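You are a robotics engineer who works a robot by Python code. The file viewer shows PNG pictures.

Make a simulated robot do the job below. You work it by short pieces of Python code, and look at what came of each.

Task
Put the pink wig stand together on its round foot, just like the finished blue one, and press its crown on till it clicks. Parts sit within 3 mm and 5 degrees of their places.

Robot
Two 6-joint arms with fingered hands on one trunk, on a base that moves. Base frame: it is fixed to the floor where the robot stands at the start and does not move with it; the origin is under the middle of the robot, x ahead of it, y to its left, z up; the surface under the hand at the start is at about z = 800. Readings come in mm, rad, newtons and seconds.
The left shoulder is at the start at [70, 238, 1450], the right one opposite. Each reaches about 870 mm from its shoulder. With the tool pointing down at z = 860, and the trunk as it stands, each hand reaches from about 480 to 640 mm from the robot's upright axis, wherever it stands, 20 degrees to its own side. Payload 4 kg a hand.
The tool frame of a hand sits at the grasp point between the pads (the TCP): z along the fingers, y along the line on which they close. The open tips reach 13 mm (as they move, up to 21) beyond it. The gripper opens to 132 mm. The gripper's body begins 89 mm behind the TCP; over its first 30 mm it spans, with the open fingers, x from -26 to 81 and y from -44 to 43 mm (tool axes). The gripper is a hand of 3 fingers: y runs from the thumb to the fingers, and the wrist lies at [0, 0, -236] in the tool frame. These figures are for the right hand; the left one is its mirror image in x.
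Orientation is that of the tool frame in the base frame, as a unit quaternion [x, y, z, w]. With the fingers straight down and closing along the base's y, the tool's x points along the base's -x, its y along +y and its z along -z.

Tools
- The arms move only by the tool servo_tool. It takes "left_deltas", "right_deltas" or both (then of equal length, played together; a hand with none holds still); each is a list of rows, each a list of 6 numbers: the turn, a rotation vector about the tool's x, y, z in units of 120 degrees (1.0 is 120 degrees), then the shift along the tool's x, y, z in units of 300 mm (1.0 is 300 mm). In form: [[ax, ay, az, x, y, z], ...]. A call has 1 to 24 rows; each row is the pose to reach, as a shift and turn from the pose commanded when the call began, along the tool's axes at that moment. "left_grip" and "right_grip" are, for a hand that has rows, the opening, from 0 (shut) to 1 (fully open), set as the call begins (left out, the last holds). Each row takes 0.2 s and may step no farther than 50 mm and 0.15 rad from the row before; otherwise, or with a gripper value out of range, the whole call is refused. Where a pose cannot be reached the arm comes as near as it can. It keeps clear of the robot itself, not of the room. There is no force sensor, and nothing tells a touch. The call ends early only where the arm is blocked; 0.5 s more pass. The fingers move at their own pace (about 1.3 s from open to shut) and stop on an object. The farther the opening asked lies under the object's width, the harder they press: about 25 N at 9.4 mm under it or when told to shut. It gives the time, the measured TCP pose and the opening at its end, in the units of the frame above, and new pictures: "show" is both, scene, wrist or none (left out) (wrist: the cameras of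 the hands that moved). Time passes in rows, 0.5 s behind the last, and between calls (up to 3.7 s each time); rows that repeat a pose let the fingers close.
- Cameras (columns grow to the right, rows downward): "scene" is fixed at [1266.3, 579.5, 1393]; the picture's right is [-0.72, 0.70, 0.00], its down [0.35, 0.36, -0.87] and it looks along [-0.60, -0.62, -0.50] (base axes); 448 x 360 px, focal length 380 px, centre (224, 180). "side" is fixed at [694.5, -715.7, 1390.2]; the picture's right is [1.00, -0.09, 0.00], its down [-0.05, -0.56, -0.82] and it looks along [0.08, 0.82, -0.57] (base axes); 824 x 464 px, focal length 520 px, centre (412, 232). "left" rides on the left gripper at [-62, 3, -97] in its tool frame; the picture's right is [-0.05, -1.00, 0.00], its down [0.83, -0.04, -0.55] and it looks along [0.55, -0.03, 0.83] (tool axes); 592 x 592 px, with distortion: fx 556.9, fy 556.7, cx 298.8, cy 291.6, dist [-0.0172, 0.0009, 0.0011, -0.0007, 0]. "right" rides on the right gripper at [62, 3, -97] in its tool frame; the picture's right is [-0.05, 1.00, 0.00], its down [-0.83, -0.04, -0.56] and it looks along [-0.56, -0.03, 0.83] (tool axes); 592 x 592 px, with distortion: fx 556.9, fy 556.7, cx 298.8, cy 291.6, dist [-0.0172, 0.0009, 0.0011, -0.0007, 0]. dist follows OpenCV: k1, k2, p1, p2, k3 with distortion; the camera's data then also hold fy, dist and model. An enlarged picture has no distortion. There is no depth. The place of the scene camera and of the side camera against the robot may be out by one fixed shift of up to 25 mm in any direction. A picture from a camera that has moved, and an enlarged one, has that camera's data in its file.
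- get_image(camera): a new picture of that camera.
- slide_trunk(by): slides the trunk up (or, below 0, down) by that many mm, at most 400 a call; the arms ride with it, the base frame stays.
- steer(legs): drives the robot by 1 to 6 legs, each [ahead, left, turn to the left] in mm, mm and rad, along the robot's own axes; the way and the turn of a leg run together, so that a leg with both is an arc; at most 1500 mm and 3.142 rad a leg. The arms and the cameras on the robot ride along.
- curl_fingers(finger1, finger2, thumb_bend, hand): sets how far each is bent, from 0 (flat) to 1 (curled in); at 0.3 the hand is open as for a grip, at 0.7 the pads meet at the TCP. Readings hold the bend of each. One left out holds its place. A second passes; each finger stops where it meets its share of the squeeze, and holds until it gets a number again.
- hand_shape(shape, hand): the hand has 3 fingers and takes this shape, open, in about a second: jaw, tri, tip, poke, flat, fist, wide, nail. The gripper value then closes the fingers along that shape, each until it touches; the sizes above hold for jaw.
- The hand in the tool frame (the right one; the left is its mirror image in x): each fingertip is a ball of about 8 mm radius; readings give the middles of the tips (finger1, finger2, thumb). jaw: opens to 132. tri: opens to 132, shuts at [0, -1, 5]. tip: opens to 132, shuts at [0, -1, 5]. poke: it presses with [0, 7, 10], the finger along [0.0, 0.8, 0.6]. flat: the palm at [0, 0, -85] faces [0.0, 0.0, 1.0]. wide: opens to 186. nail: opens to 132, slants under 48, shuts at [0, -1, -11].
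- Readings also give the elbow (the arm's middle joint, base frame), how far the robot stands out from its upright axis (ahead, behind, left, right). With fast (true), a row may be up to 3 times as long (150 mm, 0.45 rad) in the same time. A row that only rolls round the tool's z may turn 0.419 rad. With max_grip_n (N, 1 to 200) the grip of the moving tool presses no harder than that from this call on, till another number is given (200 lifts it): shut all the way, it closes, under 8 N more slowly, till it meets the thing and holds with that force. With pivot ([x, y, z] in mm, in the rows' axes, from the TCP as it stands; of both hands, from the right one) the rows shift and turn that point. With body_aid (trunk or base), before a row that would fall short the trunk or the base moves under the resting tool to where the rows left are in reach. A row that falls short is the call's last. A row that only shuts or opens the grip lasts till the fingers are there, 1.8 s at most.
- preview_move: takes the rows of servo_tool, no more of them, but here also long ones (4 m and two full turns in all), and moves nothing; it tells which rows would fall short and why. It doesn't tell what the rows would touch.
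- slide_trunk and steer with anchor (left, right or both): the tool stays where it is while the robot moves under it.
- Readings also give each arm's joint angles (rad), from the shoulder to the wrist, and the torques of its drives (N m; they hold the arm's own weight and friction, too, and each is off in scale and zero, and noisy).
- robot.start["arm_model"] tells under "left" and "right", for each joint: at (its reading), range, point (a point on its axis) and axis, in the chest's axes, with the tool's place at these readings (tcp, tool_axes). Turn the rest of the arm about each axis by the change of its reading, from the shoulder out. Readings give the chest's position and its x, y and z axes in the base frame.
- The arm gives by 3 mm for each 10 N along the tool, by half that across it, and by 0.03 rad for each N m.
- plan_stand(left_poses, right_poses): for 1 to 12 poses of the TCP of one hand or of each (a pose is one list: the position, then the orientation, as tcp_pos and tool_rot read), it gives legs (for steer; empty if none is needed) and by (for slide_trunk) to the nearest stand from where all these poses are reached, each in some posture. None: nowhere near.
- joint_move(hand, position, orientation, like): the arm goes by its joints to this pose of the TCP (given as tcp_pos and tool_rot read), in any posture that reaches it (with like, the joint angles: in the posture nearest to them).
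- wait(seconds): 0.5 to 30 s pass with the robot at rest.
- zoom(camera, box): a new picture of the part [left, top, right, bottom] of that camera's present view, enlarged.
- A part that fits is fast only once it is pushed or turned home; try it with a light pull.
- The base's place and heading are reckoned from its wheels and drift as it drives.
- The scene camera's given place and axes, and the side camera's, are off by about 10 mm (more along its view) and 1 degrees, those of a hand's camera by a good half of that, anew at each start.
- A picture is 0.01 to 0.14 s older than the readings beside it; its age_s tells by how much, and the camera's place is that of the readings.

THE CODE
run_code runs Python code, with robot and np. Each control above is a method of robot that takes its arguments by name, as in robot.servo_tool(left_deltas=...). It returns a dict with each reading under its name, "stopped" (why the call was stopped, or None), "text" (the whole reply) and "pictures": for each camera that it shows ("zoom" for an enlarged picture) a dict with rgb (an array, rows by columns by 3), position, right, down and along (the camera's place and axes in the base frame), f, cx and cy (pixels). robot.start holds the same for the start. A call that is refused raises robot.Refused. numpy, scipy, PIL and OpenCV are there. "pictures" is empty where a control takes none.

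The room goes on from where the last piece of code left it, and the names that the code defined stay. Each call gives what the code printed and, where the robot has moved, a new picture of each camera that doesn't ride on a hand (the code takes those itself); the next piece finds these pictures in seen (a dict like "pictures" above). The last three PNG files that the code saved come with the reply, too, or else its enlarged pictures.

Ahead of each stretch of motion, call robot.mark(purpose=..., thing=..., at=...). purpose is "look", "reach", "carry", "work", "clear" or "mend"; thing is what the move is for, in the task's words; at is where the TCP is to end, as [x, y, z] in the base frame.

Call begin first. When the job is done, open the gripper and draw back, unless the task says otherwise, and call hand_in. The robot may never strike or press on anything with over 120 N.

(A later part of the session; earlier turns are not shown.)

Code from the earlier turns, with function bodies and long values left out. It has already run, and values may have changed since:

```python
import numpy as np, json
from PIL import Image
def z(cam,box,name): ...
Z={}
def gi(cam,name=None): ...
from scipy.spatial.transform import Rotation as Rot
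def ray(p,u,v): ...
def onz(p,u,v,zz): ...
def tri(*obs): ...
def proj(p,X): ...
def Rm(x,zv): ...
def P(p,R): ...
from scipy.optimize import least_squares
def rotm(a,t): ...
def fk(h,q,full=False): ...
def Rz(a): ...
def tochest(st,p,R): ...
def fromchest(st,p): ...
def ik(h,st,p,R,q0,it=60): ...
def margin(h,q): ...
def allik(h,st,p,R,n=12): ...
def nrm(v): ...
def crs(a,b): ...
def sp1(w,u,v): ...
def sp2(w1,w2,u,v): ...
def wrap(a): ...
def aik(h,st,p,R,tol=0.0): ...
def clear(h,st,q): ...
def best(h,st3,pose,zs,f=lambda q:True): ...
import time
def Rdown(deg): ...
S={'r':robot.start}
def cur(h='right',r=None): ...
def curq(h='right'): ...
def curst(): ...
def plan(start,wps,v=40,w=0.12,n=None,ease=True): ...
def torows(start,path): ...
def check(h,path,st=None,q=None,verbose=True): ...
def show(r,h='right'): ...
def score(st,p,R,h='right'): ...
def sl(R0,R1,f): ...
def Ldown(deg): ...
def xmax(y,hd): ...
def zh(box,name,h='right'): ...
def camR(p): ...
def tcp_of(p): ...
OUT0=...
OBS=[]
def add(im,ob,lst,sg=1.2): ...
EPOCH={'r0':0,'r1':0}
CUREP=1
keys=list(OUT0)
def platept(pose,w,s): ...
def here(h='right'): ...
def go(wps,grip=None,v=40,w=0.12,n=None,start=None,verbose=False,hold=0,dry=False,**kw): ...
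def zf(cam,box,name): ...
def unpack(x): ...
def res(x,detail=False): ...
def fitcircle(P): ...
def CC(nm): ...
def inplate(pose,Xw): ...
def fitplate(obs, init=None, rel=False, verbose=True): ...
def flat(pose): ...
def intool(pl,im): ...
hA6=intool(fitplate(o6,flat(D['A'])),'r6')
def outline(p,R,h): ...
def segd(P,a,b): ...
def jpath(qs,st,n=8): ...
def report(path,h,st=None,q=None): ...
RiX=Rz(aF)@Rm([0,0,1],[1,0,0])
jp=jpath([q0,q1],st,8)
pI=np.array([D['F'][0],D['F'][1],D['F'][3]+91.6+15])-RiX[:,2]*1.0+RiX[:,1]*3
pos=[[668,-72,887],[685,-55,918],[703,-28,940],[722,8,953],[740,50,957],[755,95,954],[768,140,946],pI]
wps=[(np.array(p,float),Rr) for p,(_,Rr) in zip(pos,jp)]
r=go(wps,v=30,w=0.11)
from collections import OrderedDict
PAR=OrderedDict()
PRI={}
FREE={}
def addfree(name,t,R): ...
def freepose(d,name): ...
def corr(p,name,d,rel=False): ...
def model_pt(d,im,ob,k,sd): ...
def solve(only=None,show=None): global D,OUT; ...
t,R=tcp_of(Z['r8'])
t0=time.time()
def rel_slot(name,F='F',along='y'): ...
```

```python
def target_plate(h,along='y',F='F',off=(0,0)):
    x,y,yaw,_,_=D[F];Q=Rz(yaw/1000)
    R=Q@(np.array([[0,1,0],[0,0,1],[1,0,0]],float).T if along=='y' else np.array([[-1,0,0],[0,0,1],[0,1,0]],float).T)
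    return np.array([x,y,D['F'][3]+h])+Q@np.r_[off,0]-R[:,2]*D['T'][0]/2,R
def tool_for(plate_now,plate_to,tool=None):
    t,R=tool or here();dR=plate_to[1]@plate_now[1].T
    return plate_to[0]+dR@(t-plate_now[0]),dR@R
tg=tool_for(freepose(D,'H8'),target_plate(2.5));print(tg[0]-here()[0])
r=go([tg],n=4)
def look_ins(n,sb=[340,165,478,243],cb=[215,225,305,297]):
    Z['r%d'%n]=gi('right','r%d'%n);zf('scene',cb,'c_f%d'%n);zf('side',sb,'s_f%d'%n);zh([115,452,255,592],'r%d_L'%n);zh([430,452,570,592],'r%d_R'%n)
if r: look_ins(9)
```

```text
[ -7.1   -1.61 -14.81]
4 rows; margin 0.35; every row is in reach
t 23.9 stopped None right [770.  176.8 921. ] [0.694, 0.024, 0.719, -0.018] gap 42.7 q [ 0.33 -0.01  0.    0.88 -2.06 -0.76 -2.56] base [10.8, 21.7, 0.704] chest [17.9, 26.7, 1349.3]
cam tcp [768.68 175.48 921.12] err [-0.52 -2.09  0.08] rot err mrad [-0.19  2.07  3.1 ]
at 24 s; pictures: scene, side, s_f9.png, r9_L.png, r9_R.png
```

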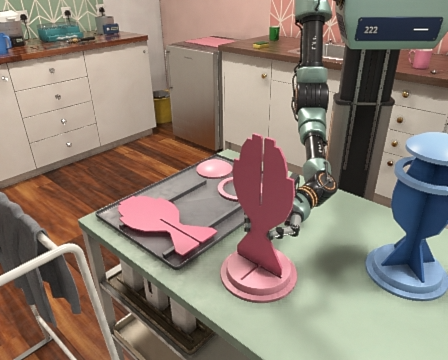

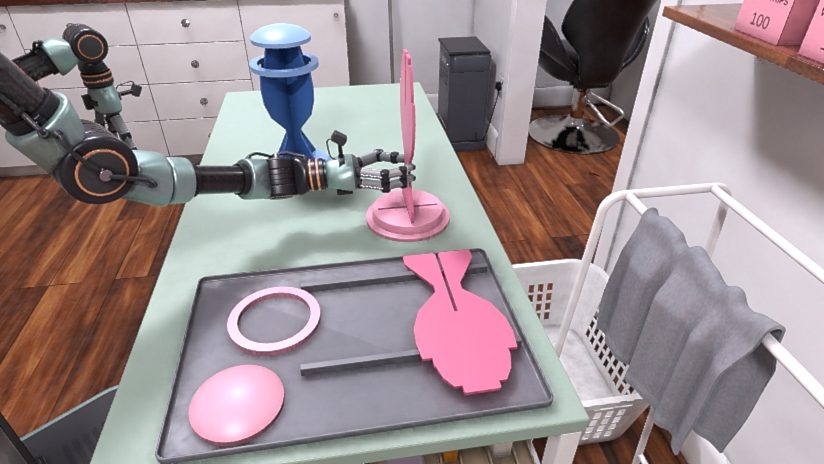

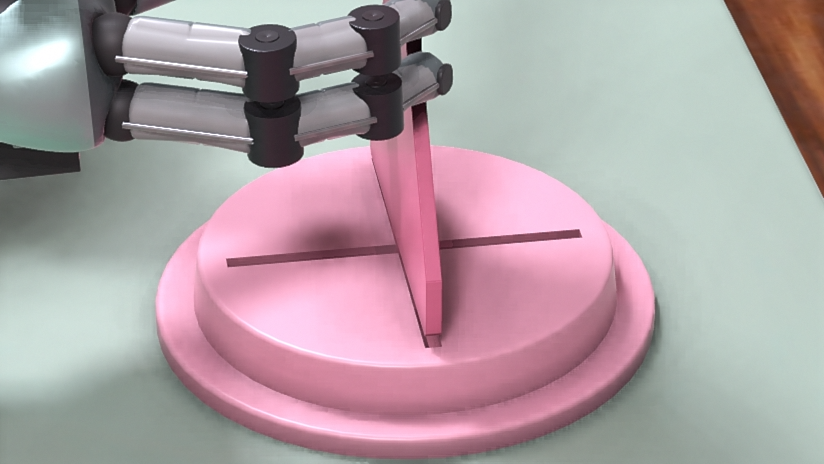

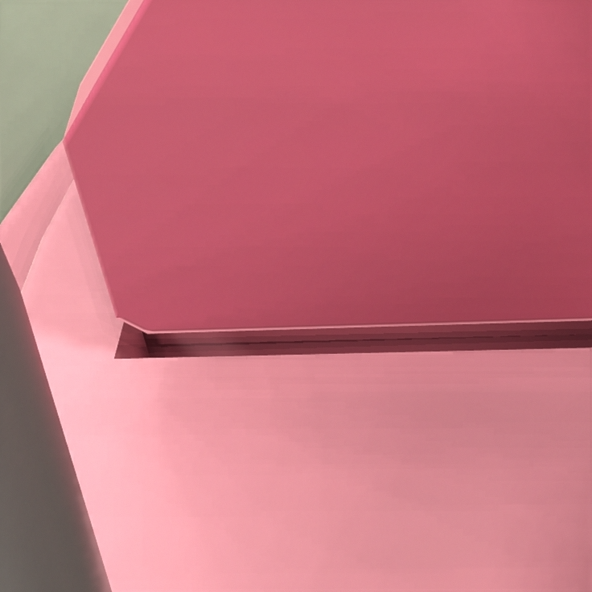

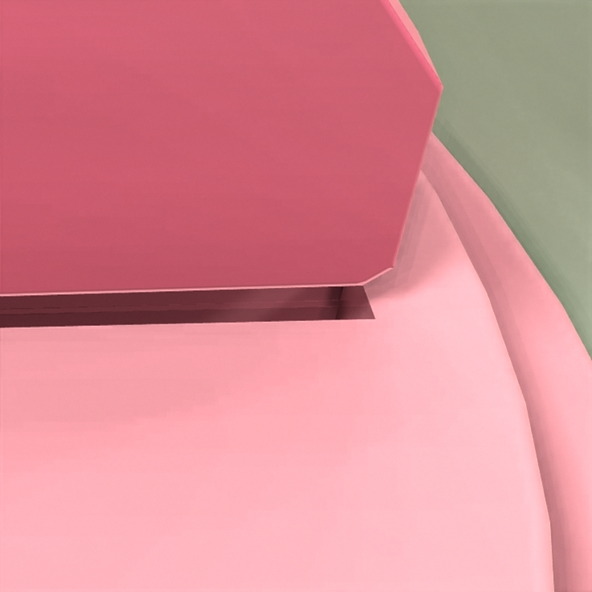

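```python
def up(name,box,k,out):
    im=Image.fromarray(np.asarray(Z[name]['rgb']).astype(np.uint8)).crop(box);im.resize((im.width*k,im.height*k),Image.BICUBIC).save(out+'.png')
up('s_f9',(380,260,480,360),8,'u1');up('c_f9',(290,190,370,290),8,'u2');up('c_f9',(80,90,160,190),8,'u3')
```

```text
at 24 s; pictures: u1.png, u2.png, u3.png
```

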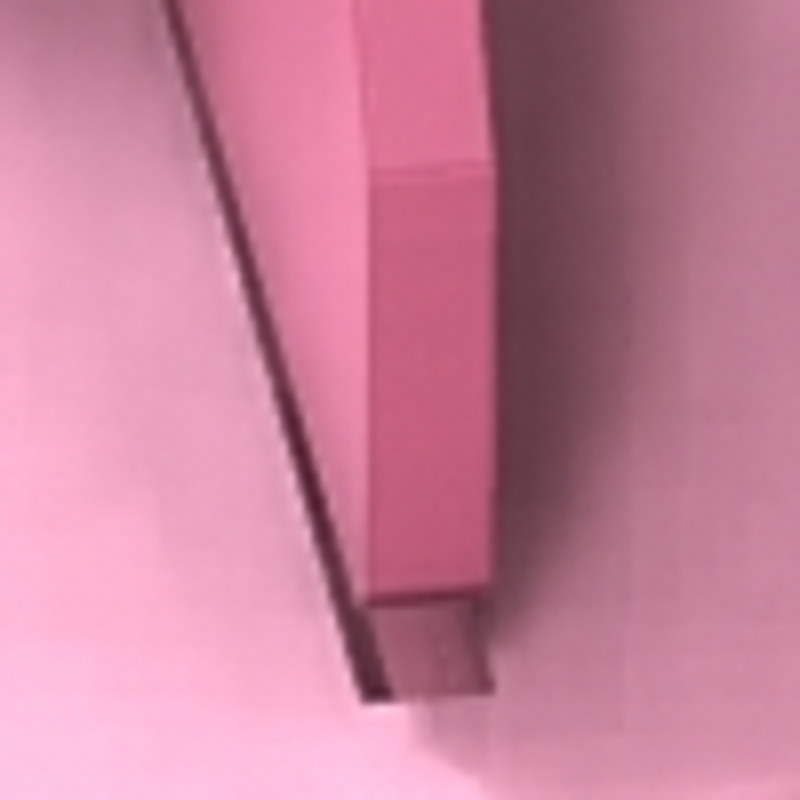

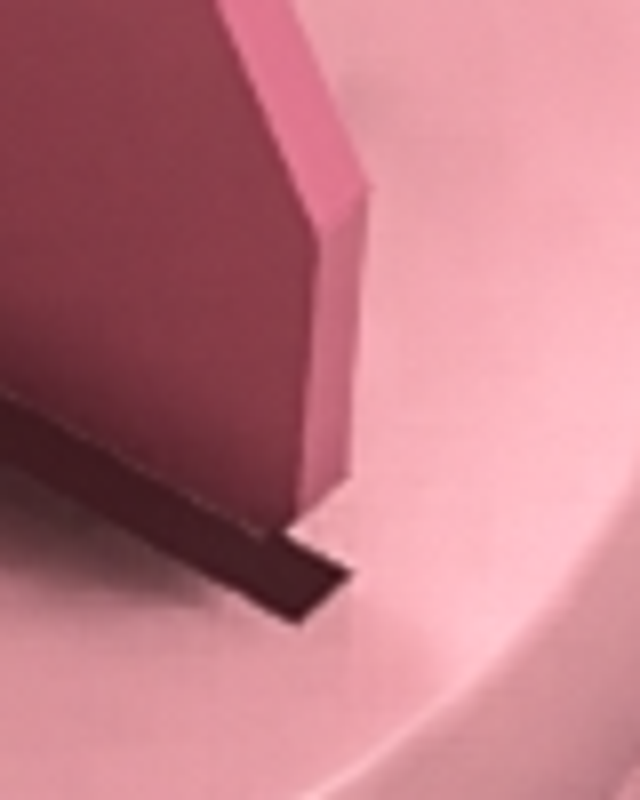

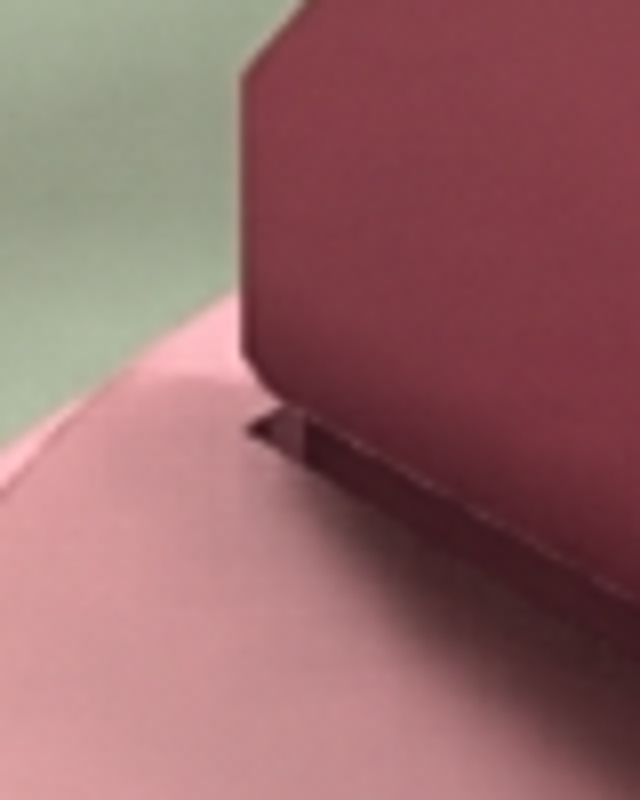

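```python
def cr(x0,y0,k,lst): return [(a,b,x0+u/k,y0+v/k) for a,b,u,v in lst]
t,R=tcp_of(Z['r9']);t8,R8=tcp_of(Z['r8']);p8=freepose(D,'H8');addfree('H9',t+R@R8.T@(p8[0]-t8),R@R8.T@p8[1])
add('s_f9','H9',cr(380,260,8,[('b2',-1,367,594),('b2*',-1,493,584),('b3',-1,370,178),('b3*',-1,497,168)]),0.5)
add('s_f9','F',cr(380,260,8,[('y-',-1,361,703),('y+',-1,497,693)]),0.5)
add('c_f9','H9',cr(290,190,8,[('b3*',1,318,236),('b3',1,372,187),('b2*',1,296,521),('b2',1,349,476),('b*',1,265,539)]),0.5)
add('c_f9','F',cr(290,190,8,[('y+',1,299,627),('y-',1,355,574)]),0.5)
add('c_f9','H9',cr(80,90,8,[('b3*',-1,240,75),('b2*',-1,241,357)]),0.5);add('c_f9','F',cr(80,90,8,[('y+',-1,243,430)]),0.5)
add('r9_L','F',[('y-',1,114,358)],1.5);add('r9_R','F',[('y-',-1,375,319)],1.5)
add('r9_L','H9',[('b3',1,63,144),('b2',1,116,318),('b',1,150,333)],2);add('r9_R','H9',[('b3',-1,443,89),('b2',-1,394,268),('b',-1,362,285)],2)
add('r9','H9',[('4',1,13,62),('n1',-1,422,296),('n2',-1,428,239)],1.0)
solve(show=['F','T','SW','hand','H9']);c,Rr=rel_slot('H9')
```

```text
off ('s_p_bot', 'B', 'n1', -1) [ 0.41 -3.8 ]
   off ('r1', 'A', '9', -1) [0.51 2.95]
   off ('r1', 'A', '9', 1) [-3.08 -1.7 ]
   off ('r2_pA', 'A', 'b2', -1) [-0.11 -3.11]
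   off ('r4', 'A', 'n1', 1) [0.15 3.28]
   off ('s_f4', 'T', (np.float64(-11.6), np.float64(39.5), np.float64(4.6)), 0) [1.09 8.3 ]
rms 0.81
hand [ -8.43   0.83 -12.13  -2.09  -1.35  -3.99] +- [0.4  0.34 0.68 1.37 1.53 1.72]
F [774.73 179.32  59.21 827.4   60.38] +- [0.62 0.55 2.   0.42 0.15]
T [5.02] +- [0.13]
SW [5.47] +- [0.09]
H9 [771.85 178.21 831.04   1.03  -1.96   4.22] +- [0.62 0.55 0.43 1.52 3.24 2.21]
bottom centre in foot frame [-0.43 -0.93  3.64] ends [-0.87 59.07  3.69] [  0.02 -60.92   3.59] s axis (mrad) [ 0.06 -0.84]
at 24 s; pictures: none, as the robot has not moved
```

```python
def nudge(plate_now,plate_to,n=3,**kw):
    st=here();tg=tool_for(plate_now,plate_to,st);print('delta',tg[0]-st[0]);return go([tg],n=n,start=st,**kw)
r=nudge(freepose(D,'H9'),target_plate(0.8),n=2)
def look_ins(n):
    Z['r%d'%n]=gi('right','r%d'%n);zf('scene',[215,225,305,297],'c_f%d'%n);zf('side',[340,165,478,243],'s_f%d'%n);zh([115,452,255,592],'r%d_L'%n);zh([430,452,570,592],'r%d_R'%n)
    def c(nm,box,k): 
        im=Image.fromarray(np.asarray(Z[nm]['rgb']).astype(np.uint8)).crop(box);return im.resize((im.width*k,im.height*k),Image.BICUBIC)
    c('s_f%d'%n,(380,260,480,360),8).save('u1.png');c('c_f%d'%n,(290,190,370,290),8).save('u2.png')
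    a=Image.new('RGB',(1184,592));a.paste(c('r%d_L'%n,(0,0,592,592),1),(0,0));a.paste(c('r%d_R'%n,(0,0,592,592),1),(592,0));a.save('u3.png')
if r: look_ins(10)
```

```text
delta [ 0.34  1.07 -2.84]
2 rows; margin 0.39; every row is in reach
t 24.6 stopped None right [770.7 177.9 916.4] [0.694, 0.021, 0.719, -0.014] gap 42.7 q [ 0.34 -0.02  0.    0.84 -2.08 -0.78 -2.54] base [10.8, 21.7, 0.704] chest [18.1, 26.8, 1349.3]
cam tcp [769.03 177.32 917.12] err [ 0.    0.77 -1.16] rot err mrad [0.84 0.13 1.72]
at 25 s; pictures: scene, side, u1.png, u2.png, u3.png
```

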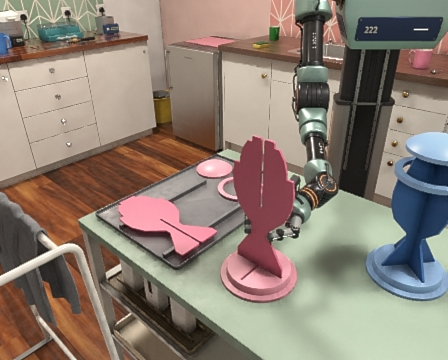

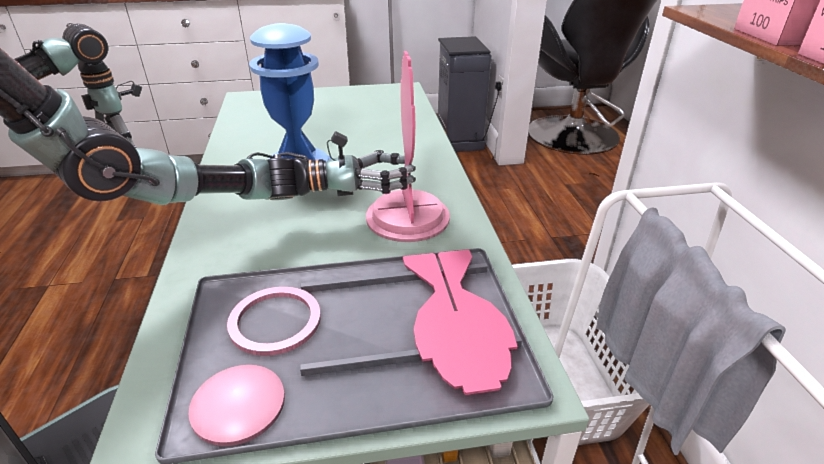

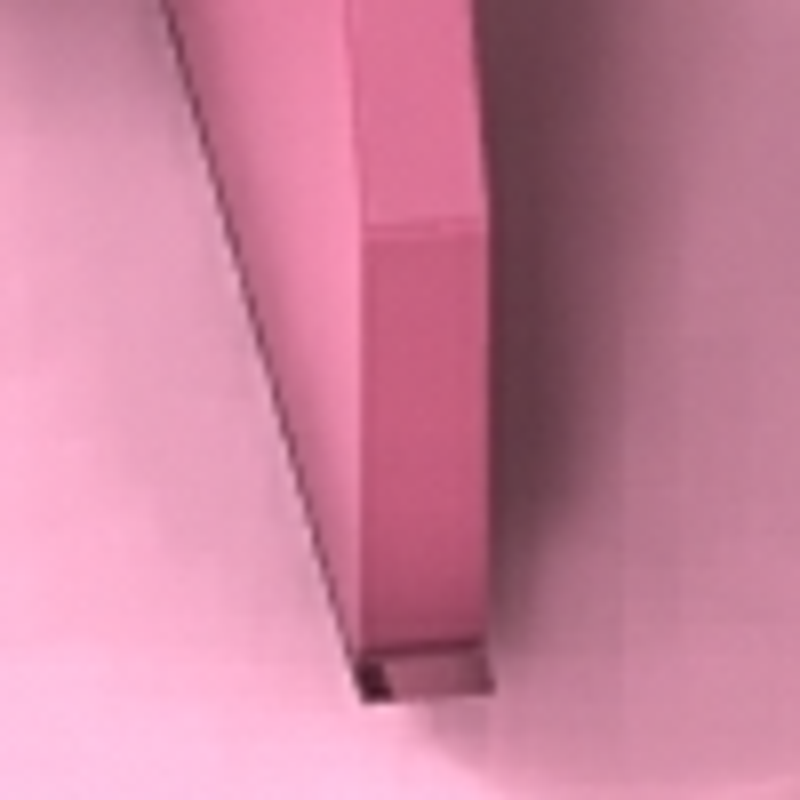

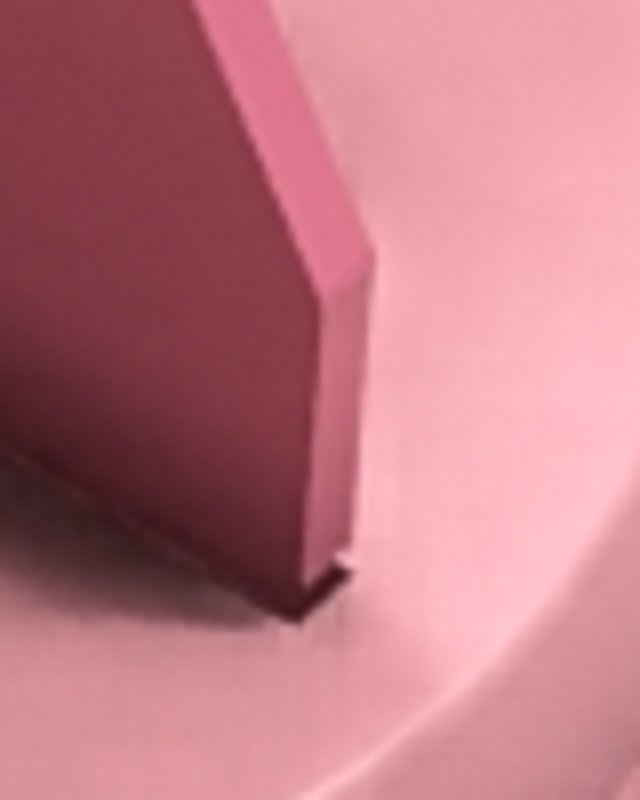

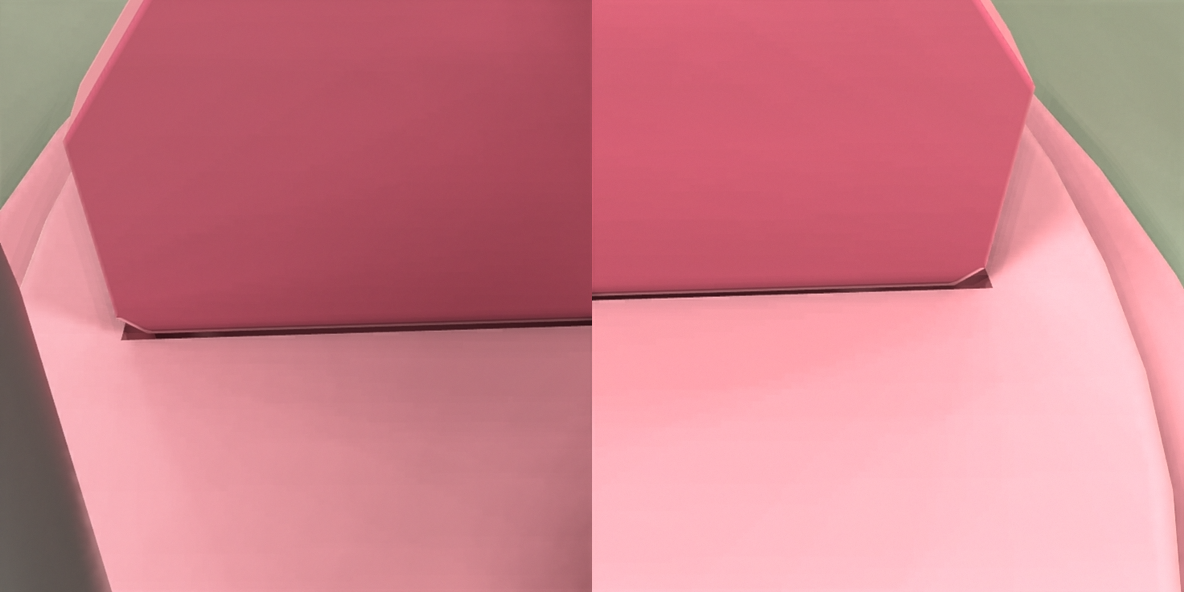

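```python
def follow(new,old,imn,imo):
    t,R=tcp_of(Z[imn]);t8,R8=tcp_of(Z[imo]);p8=freepose(D,old);addfree(new,t+R@R8.T@(p8[0]-t8),R@R8.T@p8[1])
follow('H10','H9','r10','r9')
add('s_f10','H10',cr(380,260,8,[('b2',-1,360,648),('b2*',-1,486,638),('b3',-1,363,232),('b3*',-1,490,222)]),0.5)
add('s_f10','F',cr(380,260,8,[('y-',-1,361,703),('y+',-1,497,693)]),0.5)
add('c_f10','H10',cr(290,190,8,[('b3*',1,322,303),('b3',1,376,255),('b2*',1,301,588),('b2',1,353,543)]),0.5)
add('c_f10','F',cr(290,190,8,[('y+',1,299,627),('y-',1,355,574)]),0.5)
add('r10_L','F',[('y-',1,121,340)],1.5);add('r10_R','F',[('y-',-1,400,288)],1.5)
add('r10_L','H10',[('b3',1,64,144),('b2',1,117,318),('b',1,151,333)],2);add('r10_R','H10',[('b3',-1,443,89),('b2',-1,394,268),('b',-1,362,285)],2)
add('r10','H10',[('4',1,13,62),('n1',-1,422,296),('n2',-1,428,239)],1.0)
solve(only=['H10','pn_r10']);c,Rr=rel_slot('H10')
```

```text
rms 0.80
H10 [772.16 179.44 827.69   0.03   0.04  -2.29] +- [0.08 0.09 0.08 1.25 2.84 1.15]
bottom centre in foot frame [-0.05  0.27  0.28] ends [-0.01 60.27  0.34] [ -0.08 -59.73   0.23] s axis (mrad) [ 0.12 -0.87]
at 25 s; pictures: none, as the robot has not moved
```

```python
robot.mark(purpose='work',thing='pink plate into the foot',at=[769,177,895])
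st=here();r=go([(st[0]+[0,0,-7],st[1])],n=3,start=st)
if r: look_ins(11);print(r['right_joint torques'])
```

```text
3 rows; margin 0.39; every row is in reach
t 25.6 stopped None right [770.6 176.5 908.4] [0.694, 0.021, 0.719, -0.015] gap 42.6 q [ 0.36 -0.02  0.    0.79 -2.1  -0.79 -2.5 ] base [10.8, 21.7, 0.704] chest [18.0, 26.8, 1349.3]
cam tcp [770.7  178.14 908.38] err [ 1.68  0.82 -1.74] rot err mrad [-2.78  0.24  0.9 ]
[14.86, 0.86, -0.33, 6.86, -0.71, -1.08, -0.12]
at 26 s; pictures: scene, side, u1.png, u2.png, u3.png
```

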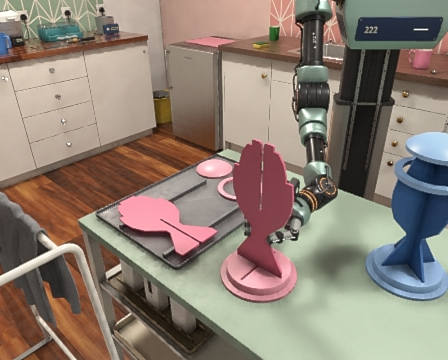

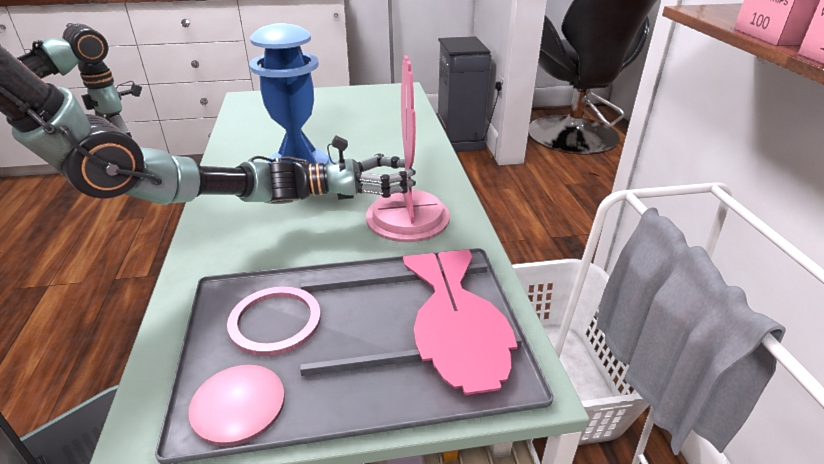

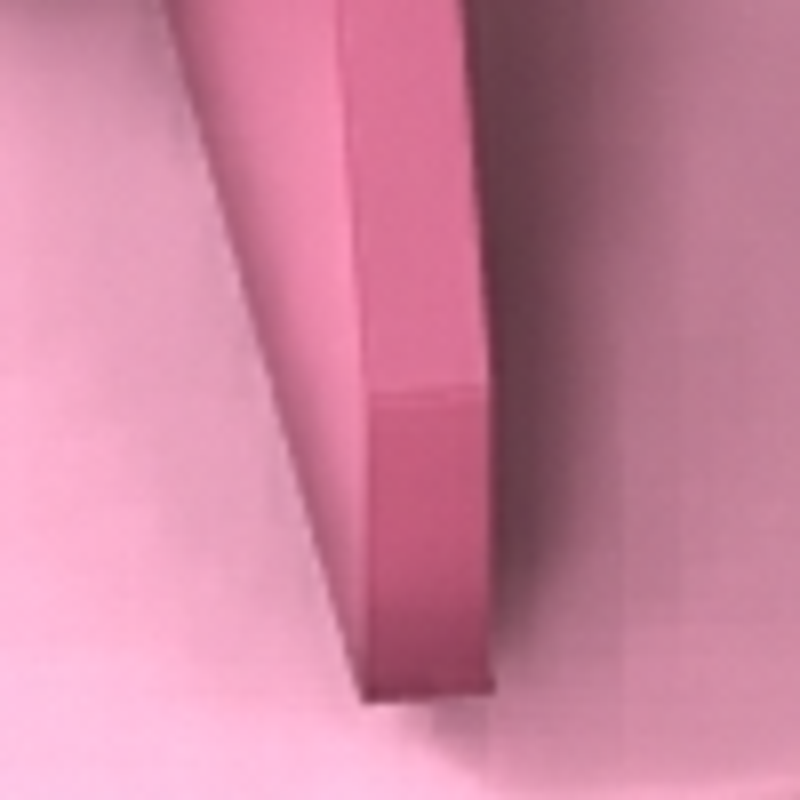

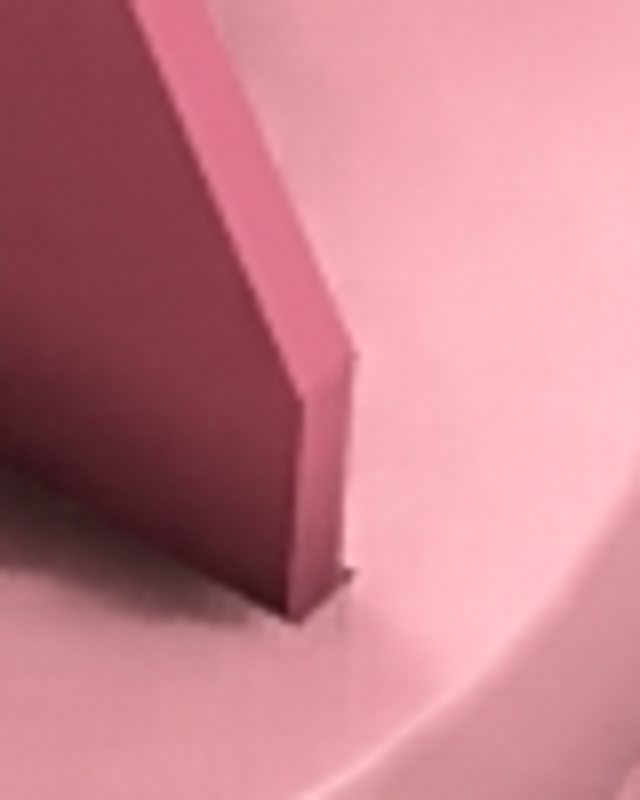

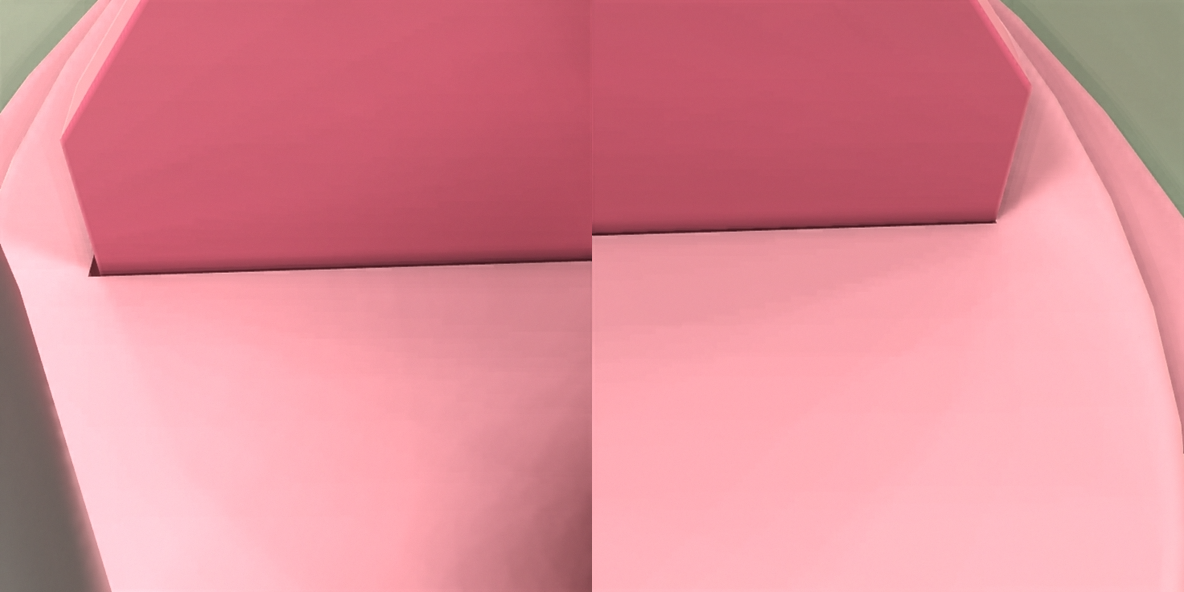

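```python
st=here();r=go([(st[0]+[0,0.4,-15],st[1])],n=5,start=st)
if r: look_ins(12);print(r['right_joint torques'],r['right_fingertips']);zf('side',[250,140,350,197],'s_bluefoot')
```

```text
5 rows; margin 0.39; every row is in reach
t 27.0 stopped None right [770.4 175.9 897.1] [0.692, 0.018, 0.722, -0.009] gap 42.6 q [ 0.41 -0.02  0.    0.65 -2.17 -0.85 -2.4 ] base [10.8, 21.7, 0.704] chest [17.7, 26.8, 1348.8]
cam tcp [770.31 176.8  898.32] err [-0.4  -1.74  4.94] rot err mrad [ -3.55 -10.8  -10.48]
[11.9, 0.58, -0.43, 4.22, 0.14, -0.43, -0.09] [[12.2, 29.5, 4.6], [-12.3, 29.1, 5.0], [-0.3, -28.9, 3.7]]
at 27 s; pictures: scene, side, u2.png, u3.png, s_bluefoot.png
```

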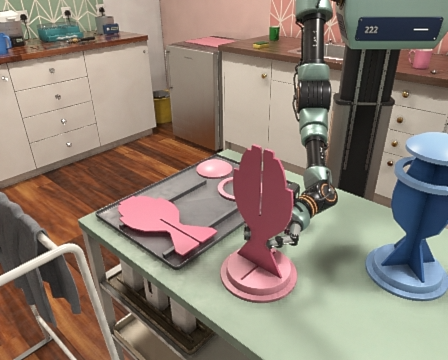

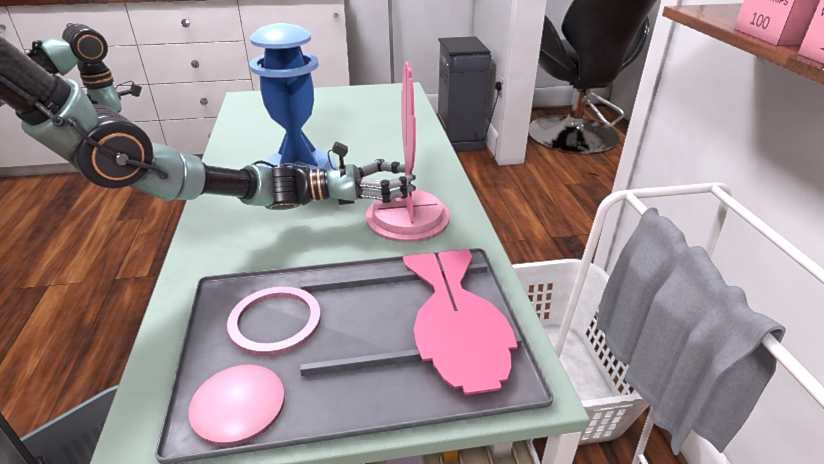

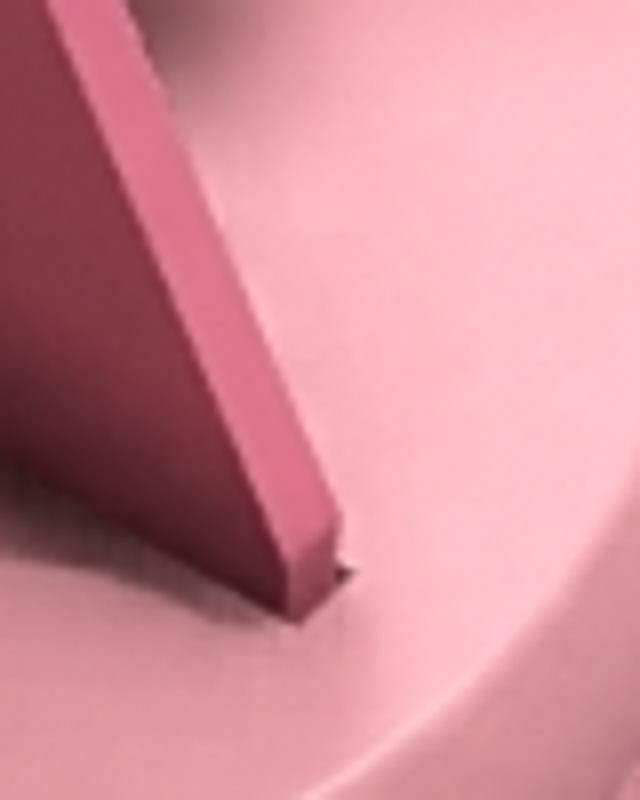

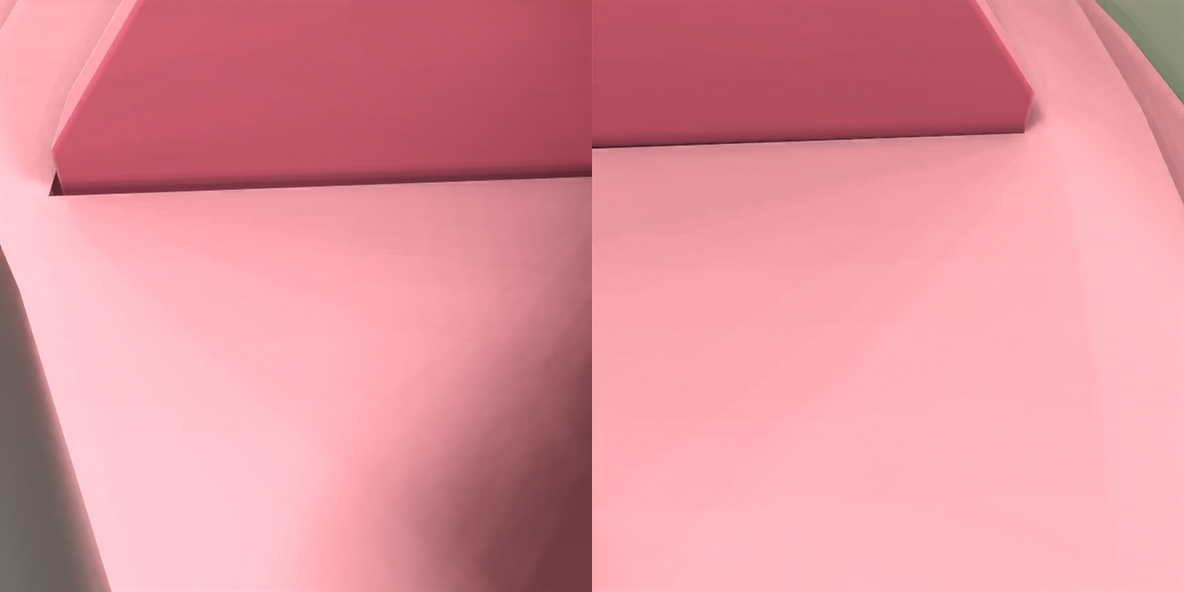

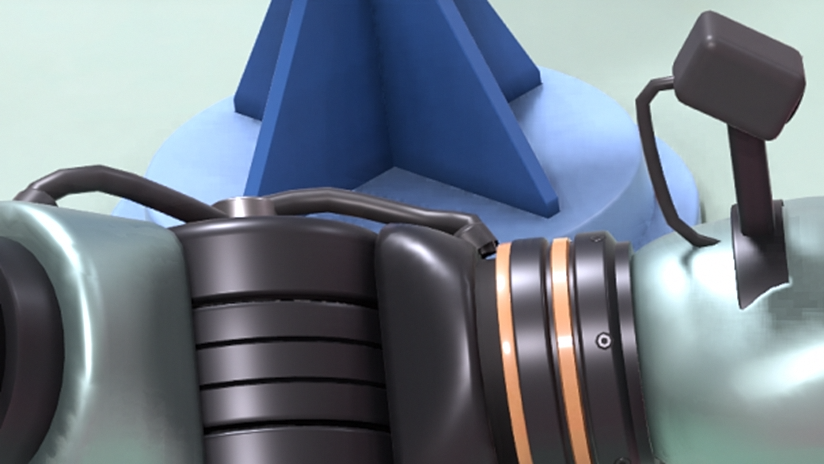

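```python
aF=D['F'][2]/1000;RiY=Rz(aF)@Rm([0,0,1],[0,1,0]);RgB=Rdown(270+np.degrees(D['B'][2]/1000))
fx,fy=D['F'][:2];gB=platept(np.r_[D['B'],825],0,92);print(gB)
phases={'B':[(gB+[0,0,45],RgB),(gB,RgB),([fx,fy,1218],RiY),([fx,fy,1050],RiY),([fx,fy,897],RiY)],
'ring':[([541,-98,820],Rdown(229)),([545,-80,860],Rdown(229)),([700,90,1135],Rdown(229)),([fx,fy,1135],Rdown(229)),([fx,fy,1055],Rdown(229))],
'crown':[([510,-250,820],Rdown(229)),([520,-220,855],Rdown(229)),([700,90,1135],Rdown(229)),([fx,fy,1135],Rdown(229)),([fx,fy,1105],Rdown(229))]}
for hd in (49,52,55,58):
    for y in (-60,-35,-10,15,40):
        st3=(min(xmax(y,hd),14),y,np.radians(hd));o=[]
        for k,ph in phases.items():
            zs={'B':range(1120,1260,20)}.get(k,(1490,))
            s,zc=max((min(score((*st3,zc),p,R)[0] for p,R in ph),zc) for zc in zs);o.append('%s %.2f@%d'%(k,s,zc))
        print(hd,y,round(st3[0]),' | '.join(o))
st3=(8,0,np.radians(54))
for k,zc in (('B',1190),('ring',1490),('crown',1490)):
    for p,R in phases[k]: print(k,zc,p,score((*st3,zc),p,R))
```

```text
[817.55 -65.3  825.  ]
49 -60 10 B 0.16@1160 | ring -9.00@1490 | crown -9.00@1490
49 -35 8 B 0.20@1180 | ring -9.00@1490 | crown -9.00@1490
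49 -10 7 B 0.19@1180 | ring -9.00@1490 | crown 0.09@1490
49 15 5 B 0.18@1160 | ring -0.06@1490 | crown 0.11@1490
49 40 4 B 0.16@1140 | ring 0.14@1490 | crown 0.14@1490
52 -60 11 B 0.21@1180 | ring -9.00@1490 | crown -9.00@1490
52 -35 10 B 0.23@1180 | ring -9.00@1490 | crown 0.10@1490
52 -10 8 B 0.25@1180 | ring -0.01@1490 | crown 0.12@1490
52 15 6 B 0.24@1160 | ring 0.16@1490 | crown 0.16@1490
52 40 5 B 0.19@1180 | ring 0.21@1490 | crown 0.21@1490
55 -60 13 B 0.25@1200 | ring -9.00@1490 | crown 0.11@1490
55 -35 12 B 0.28@1180 | ring 0.03@1490 | crown 0.14@1490
55 -10 10 B 0.19@1200 | ring 0.18@1490 | crown 0.18@1490
55 15 9 B -9.00@1240 | ring 0.24@1490 | crown 0.20@1490
55 40 7 B -9.00@1240 | ring 0.24@1490 | crown 0.17@1490
58 -60 14 B 0.21@1200 | ring -0.00@1490 | crown 0.16@1490
58 -35 14 B -9.00@1240 | ring 0.21@1490 | crown 0.21@1490
58 -10 13 B -9.00@1240 | ring 0.26@1490 | crown 0.17@1490
58 15 12 B -9.00@1240 | ring 0.24@1490 | crown 0.12@1490
58 40 10 B -9.00@1240 | ring 0.24@1490 | crown 0.09@1490
B 1190 [817.55 -65.3  870.  ] (np.float64(0.2988181878092952), array([ 0.43,  1.12,  1.03,  0.97, -1.72, -2.75]))
B 1190 [817.55 -65.3  825.  ] (np.float64(0.2656950823549044), array([ 0.4 ,  1.06,  0.97,  0.93, -1.64, -2.79]))
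B 1190 [np.float64(774.7256664995288), np.float64(179.32256593486858), 1218] (np.float64(0.256032448089899), array([ 0.44,  1.29,  1.26,  2.54, -1.04,  0.4 ]))
B 1190 [np.float64(774.7256664995288), np.float64(179.32256593486858), 1050] (np.float64(0.22435113771631032), array([ 0.2 ,  1.12,  1.15,  2.64, -1.06,  0.02]))
B 1190 [np.float64(774.7256664995288), np.float64(179.32256593486858), 897] (np.float64(0.3025112395979562), array([ 0.41,  0.81,  0.65,  2.4 , -1.34, -0.27]))
ring 1490 [541, -98, 820] (np.float64(0.7045027631776684), array([-0.45,  0.66,  1.39,  0.73, -0.98, -1.62]))
ring 1490 [545, -80, 860] (np.float64(0.6603344942723215), array([-0.49,  0.75,  1.54,  0.76, -1.06, -1.5 ]))
ring 1490 [700, 90, 1135] (np.float64(0.17650280075023556), array([ 0.35,  0.82,  1.51,  0.8 , -1.88, -1.53]))
ring 1490 [np.float64(774.7256664995288), np.float64(179.32256593486858), 1135] (np.float64(0.28721842147946436), array([ 0.88,  0.52,  0.83,  0.33, -1.77, -1.83]))
ring 1490 [np.float64(774.7256664995288), np.float64(179.32256593486858), 1055] (np.float64(0.2290711481295974), array([ 0.88,  0.48,  0.58,  0.3 , -1.53, -1.88]))
crown 1490 [510, -250, 820] (np.float64(0.3415397999837082), array([-0.81,  0.84,  1.33,  1.08, -0.62, -1.79]))
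crown 1490 [520, -220, 855] (np.float64(0.26243856872964644), array([-0.89,  0.97,  1.5 ,  1.04, -0.65, -1.58]))
crown 1490 [700, 90, 1135] (np.float64(0.17650280075023556), array([ 0.35,  0.82,  1.51,  0.8 , -1.88, -1.53]))
crown 1490 [np.float64(774.7256664995288), np.float64(179.32256593486858), 1135] (np.float64(0.28721842147946436), array([ 0.88,  0.52,  0.83,  0.33, -1.77, -1.83]))
crown 1490 [np.float64(774.7256664995288), np.float64(179.32256593486858), 1105] (np.float64(0.36783712744250513), array([ 0.86,  0.51,  0.76,  0.32, -1.69, -1.85]))
at 27 s; pictures: none, as the robot has not moved
```

```python
st=curst();c0=S['cmd'];Rb=c0[1]
q0=score(st,c0[0]+[-45,-2,8],Rb)[1];P1=np.array([765,-65,885.]);q1=score(st,P1,RgB);print(q0,q1)
jp2=jpath([q0,q1[1]],st,6)
pos=[[727,140,912],[729,100,915],[735,55,912],[744,12,904],[754,-28,894],P1]
wps=[(c0[0]+[0,0,4],Rb),(c0[0]+[-42,-2.5,8],Rb)]+[(np.array(p,float),Rr) for p,(_,Rr) in zip(pos,jp2)];wps[-1]=(P1,RgB)
path=[wps[0]]*2+plan(wps[0],wps[1:],v=35,w=0.135);print(len(path));check('right',path)
rows=torows(c0,path);tx=robot.preview_move(right_deltas=rows)['text'];print(tx)
for f in (0.33,0.66,1): print(score((10.9-4*f,21.7-10*f,0.704+0.221*f,1349),P1,RgB))
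print(score((7,12,0.925,1170),P1,RgB))
```

```text
[ 0.26 -0.07  0.89 -2.13 -0.82 -2.53] (np.float64(0.18275194561234737), array([ 0.54,  0.64,  0.94,  0.54, -1.58, -2.87]))
21
   0 [771. 179. 897.] [ 0.44 -0.01  0.61 -2.18 -0.85 -2.38] m0.39 jump0.04 clr34
   1 [771. 179. 897.] [ 0.44 -0.01  0.61 -2.18 -0.85 -2.38] m0.39 jump0.00 clr34
   2 [753. 178. 899.] [ 0.36 -0.03  0.73 -2.15 -0.83 -2.45] m0.37 jump0.13 clr35
   3 [728. 175. 902.] [ 0.27 -0.07  0.88 -2.09 -0.84 -2.54] m0.33 jump0.15 clr41
   4 [727. 163. 907.] [ 0.29 -0.09  0.91 -1.96 -0.91 -2.6 ] m0.31 jump0.13 clr54
   5 [727. 148. 911.] [ 0.3  -0.11  0.94 -1.83 -0.99 -2.65] m0.30 jump0.13 clr66
   6 [727. 134. 913.] [ 0.32 -0.11  0.96 -1.7  -1.06 -2.68] m0.29 jump0.12 clr74
   7 [728. 120. 914.] [ 0.34 -0.11  0.99 -1.58 -1.14 -2.72] m0.28 jump0.13 clr75
   8 [729. 105. 915.] [ 0.37 -0.1   1.01 -1.45 -1.22 -2.74] m0.26 jump0.12 clr71
   9 [730.  89. 915.] [ 0.39 -0.07  1.05 -1.31 -1.29 -2.77] m0.24 jump0.14 clr74
   10 [732.  73. 914.] [ 0.41 -0.04  1.08 -1.17 -1.37 -2.79] m0.21 jump0.15 clr83
   11 [735.  56. 912.] [ 0.44  0.01  1.11 -1.02 -1.44 -2.79] m0.21 jump0.15 clr98
   12 [738.  40. 910.] [ 0.45  0.07  1.14 -0.85 -1.51 -2.81] m0.19 jump0.17 clr120
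   13 [741.  25. 907.] [ 0.47  0.13  1.16 -0.68 -1.57 -2.8 ] m0.20 jump0.17 clr126
   14 [745.   9. 903.] [ 0.48  0.21  1.17 -0.5  -1.62 -2.79] m0.21 jump0.18 clr105
   15 [748.  -6. 900.] [ 0.49  0.3   1.18 -0.3  -1.66 -2.78] m0.22 jump0.20 clr109
   16 [752. -21. 896.] [ 0.5   0.38  1.16 -0.09 -1.67 -2.76] m0.24 jump0.20 clr111
   17 [756. -35. 892.] [ 0.5   0.47  1.12  0.11 -1.66 -2.76] m0.24 jump0.21 clr112
   18 [760. -49. 889.] [ 0.51  0.56  1.07  0.32 -1.63 -2.79] m0.21 jump0.21 clr112
   19 [763. -60. 886.] [ 0.52  0.61  0.99  0.47 -1.6  -2.84] m0.16 jump0.15 clr111
   20 [765. -65. 885.] [ 0.54  0.64  0.94  0.54 -1.58 -2.87] m0.13 jump0.07 clr110
every row is in reach
right fingertips at the last pose, as now bent (base frame): [[736.0, -80.0, 881.0], [734.0, -56.0, 881.0], [793.0, -64.0, 882.0]]
(np.float64(0.24153021781635803), array([ 0.42,  0.75,  1.  ,  0.67, -1.56, -2.81]))
(np.float64(0.30359836128038714), array([ 0.28,  0.87,  1.06,  0.83, -1.51, -2.75]))
(np.float64(0.36675656452843003), array([ 0.11,  1.01,  1.1 ,  1.01, -1.43, -2.69]))
(-9, None)
at 27 s; pictures: scene, side
```

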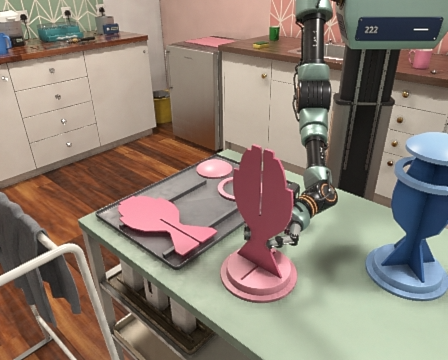

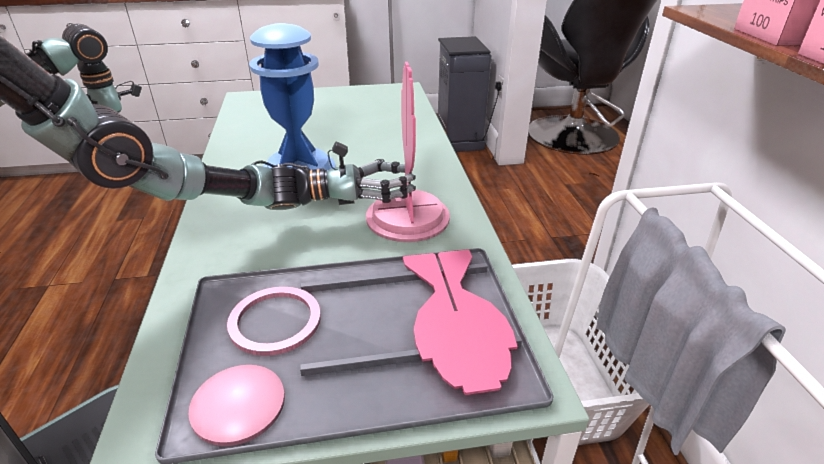

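```python
for x in (775,785,795,805):
  for y in (-65,-45):
    for zz in (865,885):
        Pp=np.array([x,y,zz]);Rr=Rdown(266)
        a=score(curst(),Pp,Rr);b=[score((7,12,0.925,zc),Pp,Rr) for zc in (1349,1260,1175)]
        print(Pp,'now %.2f'%a[0],a[1],['%.2f'%s[0] for s in b],b[-1][1])
```

```text
[775 -65 865] now 0.26 [ 0.61  0.61  0.77  0.49 -1.49 -2.79] ['0.42', '0.40', '0.18'] [ 0.04  1.37  1.31  1.36 -1.56 -2.4 ]
[775 -65 885] now 0.29 [ 0.6   0.63  0.85  0.51 -1.56 -2.76] ['0.46', '0.35', '0.13'] [ 0.03  1.42  1.32  1.42 -1.56 -2.39]
[775 -45 865] now 0.28 [ 0.65  0.57  0.75  0.45 -1.49 -2.77] ['0.44', '0.47', '0.30'] [ 0.18  1.25  1.3   1.21 -1.67 -2.4 ]
[775 -45 885] now 0.30 [ 0.63  0.59  0.84  0.47 -1.56 -2.75] ['0.47', '0.43', '0.27'] [ 0.2   1.28  1.32  1.24 -1.7  -2.39]
[785 -65 865] now 0.22 [ 0.68  0.6   0.67  0.45 -1.46 -2.83] ['0.38', '0.44', '0.27'] [ 0.16  1.28  1.25  1.25 -1.64 -2.46]
[785 -65 885] now 0.25 [ 0.66  0.62  0.76  0.47 -1.53 -2.8 ] ['0.41', '0.40', '0.23'] [ 0.17  1.32  1.26  1.27 -1.66 -2.45]
[785 -45 865] now 0.24 [ 0.72  0.56  0.64  0.41 -1.45 -2.81] ['0.39', '0.47', '0.34'] [ 0.27  1.19  1.24  1.13 -1.71 -2.45]
[785 -45 885] now 0.27 [ 0.69  0.58  0.74  0.43 -1.53 -2.79] ['0.43', '0.44', '0.31'] [ 0.29  1.22  1.26  1.15 -1.75 -2.44]
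[795 -65 865] now 0.17 [ 0.77  0.59  0.52  0.41 -1.41 -2.87] ['0.32', '0.47', '0.33'] [ 0.26  1.22  1.19  1.15 -1.69 -2.51]
[795 -65 885] now 0.21 [ 0.73  0.61  0.65  0.44 -1.49 -2.84] ['0.36', '0.44', '0.31'] [ 0.28  1.24  1.2   1.17 -1.72 -2.5 ]
[795 -45 865] now 0.14 [ 0.81  0.55  0.49  0.37 -1.39 -2.86] ['0.34', '0.46', '0.31'] [ 0.35  1.14  1.18  1.05 -1.74 -2.51]
[795 -45 885] now 0.23 [ 0.77  0.57  0.62  0.4  -1.48 -2.82] ['0.38', '0.42', '0.27'] [ 0.38  1.16  1.2   1.06 -1.78 -2.5 ]
[805 -65 865] now -9.00 None ['0.27', '0.41', '0.33'] [ 0.35  1.17  1.12  1.06 -1.72 -2.57]
[805 -65 885] now 0.14 [ 0.83  0.59  0.49  0.39 -1.43 -2.89] ['0.31', '0.44', '0.29'] [ 0.38  1.19  1.13  1.07 -1.76 -2.56]
[805 -45 865] now -9.00 None ['0.28', '0.43', '0.29'] [ 0.43  1.1   1.11  0.97 -1.77 -2.56]
[805 -45 885] now 0.10 [ 0.87  0.56  0.45  0.35 -1.41 -2.87] ['0.32', '0.41', '0.25'] [ 0.46  1.12  1.13  0.98 -1.81 -2.55]
at 27 s; pictures: none, as the robot has not moved
```

```python
robot.mark(purpose='clear',thing='pink plate slotted from the top',at=[728,176,902])
w1=(c0[0]+[0,0,4],Rb);w2=(c0[0]+[-42,-2.5,8],Rb)
path=[w1,w1]+plan(w1,[w2],n=2)
r=robot.servo_tool(right_deltas=torows(c0,path),right_grip=0.58);S['r']=r;S['cmd']=w2;show(r)
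Z['r13']=gi('right','r13')
P1=np.array([785,-50,885.]);R1=Rdown(266);st=curst()
jp2=jpath([score(st,*w2)[1],score(st,P1,R1)[1]],st,6)
pos=[[728,142,912],[731,104,915],[740,62,912],[753,22,904],[769,-16,894],P1]
wps=[(np.array(p,float),Rr) for p,(_,Rr) in zip(pos,jp2)];wps[-1]=(P1,R1)
robot.mark(purpose='reach',thing='pink plate slotted from the bottom',at=[818,-65,825])
r=go(wps,v=35,w=0.135)
Z['r14']=gi('right','r14');zf('side',[345,40,483,245],'s_f14')
```

```text
t 28.4 stopped None right [730.4 173.2 903. ] [0.694, 0.019, 0.72, -0.009] gap 75.9 q [ 0.24 -0.07  0.    0.93 -2.11 -0.81 -2.55] base [10.9, 21.6, 0.704] chest [18.3, 27.9, 1349.0]
19 rows; margin 0.21; every row is in reach
t 33.3 stopped None right [786.2 -49.3 881.7] [-0.683, 0.731, 0.001, 0.002] gap 75.9 q [ 0.64  0.6   0.    0.8   0.47 -1.54 -2.77] base [10.8, 21.7, 0.704] chest [18.4, 26.4, 1348.4]
cam tcp [785.42 -48.59 882.65] err [ 0.42  1.41 -2.35] rot err mrad [ 3.7  -2.07  3.34]
at 33 s; pictures: scene, side, r13.png, r14.png, s_f14.png
```

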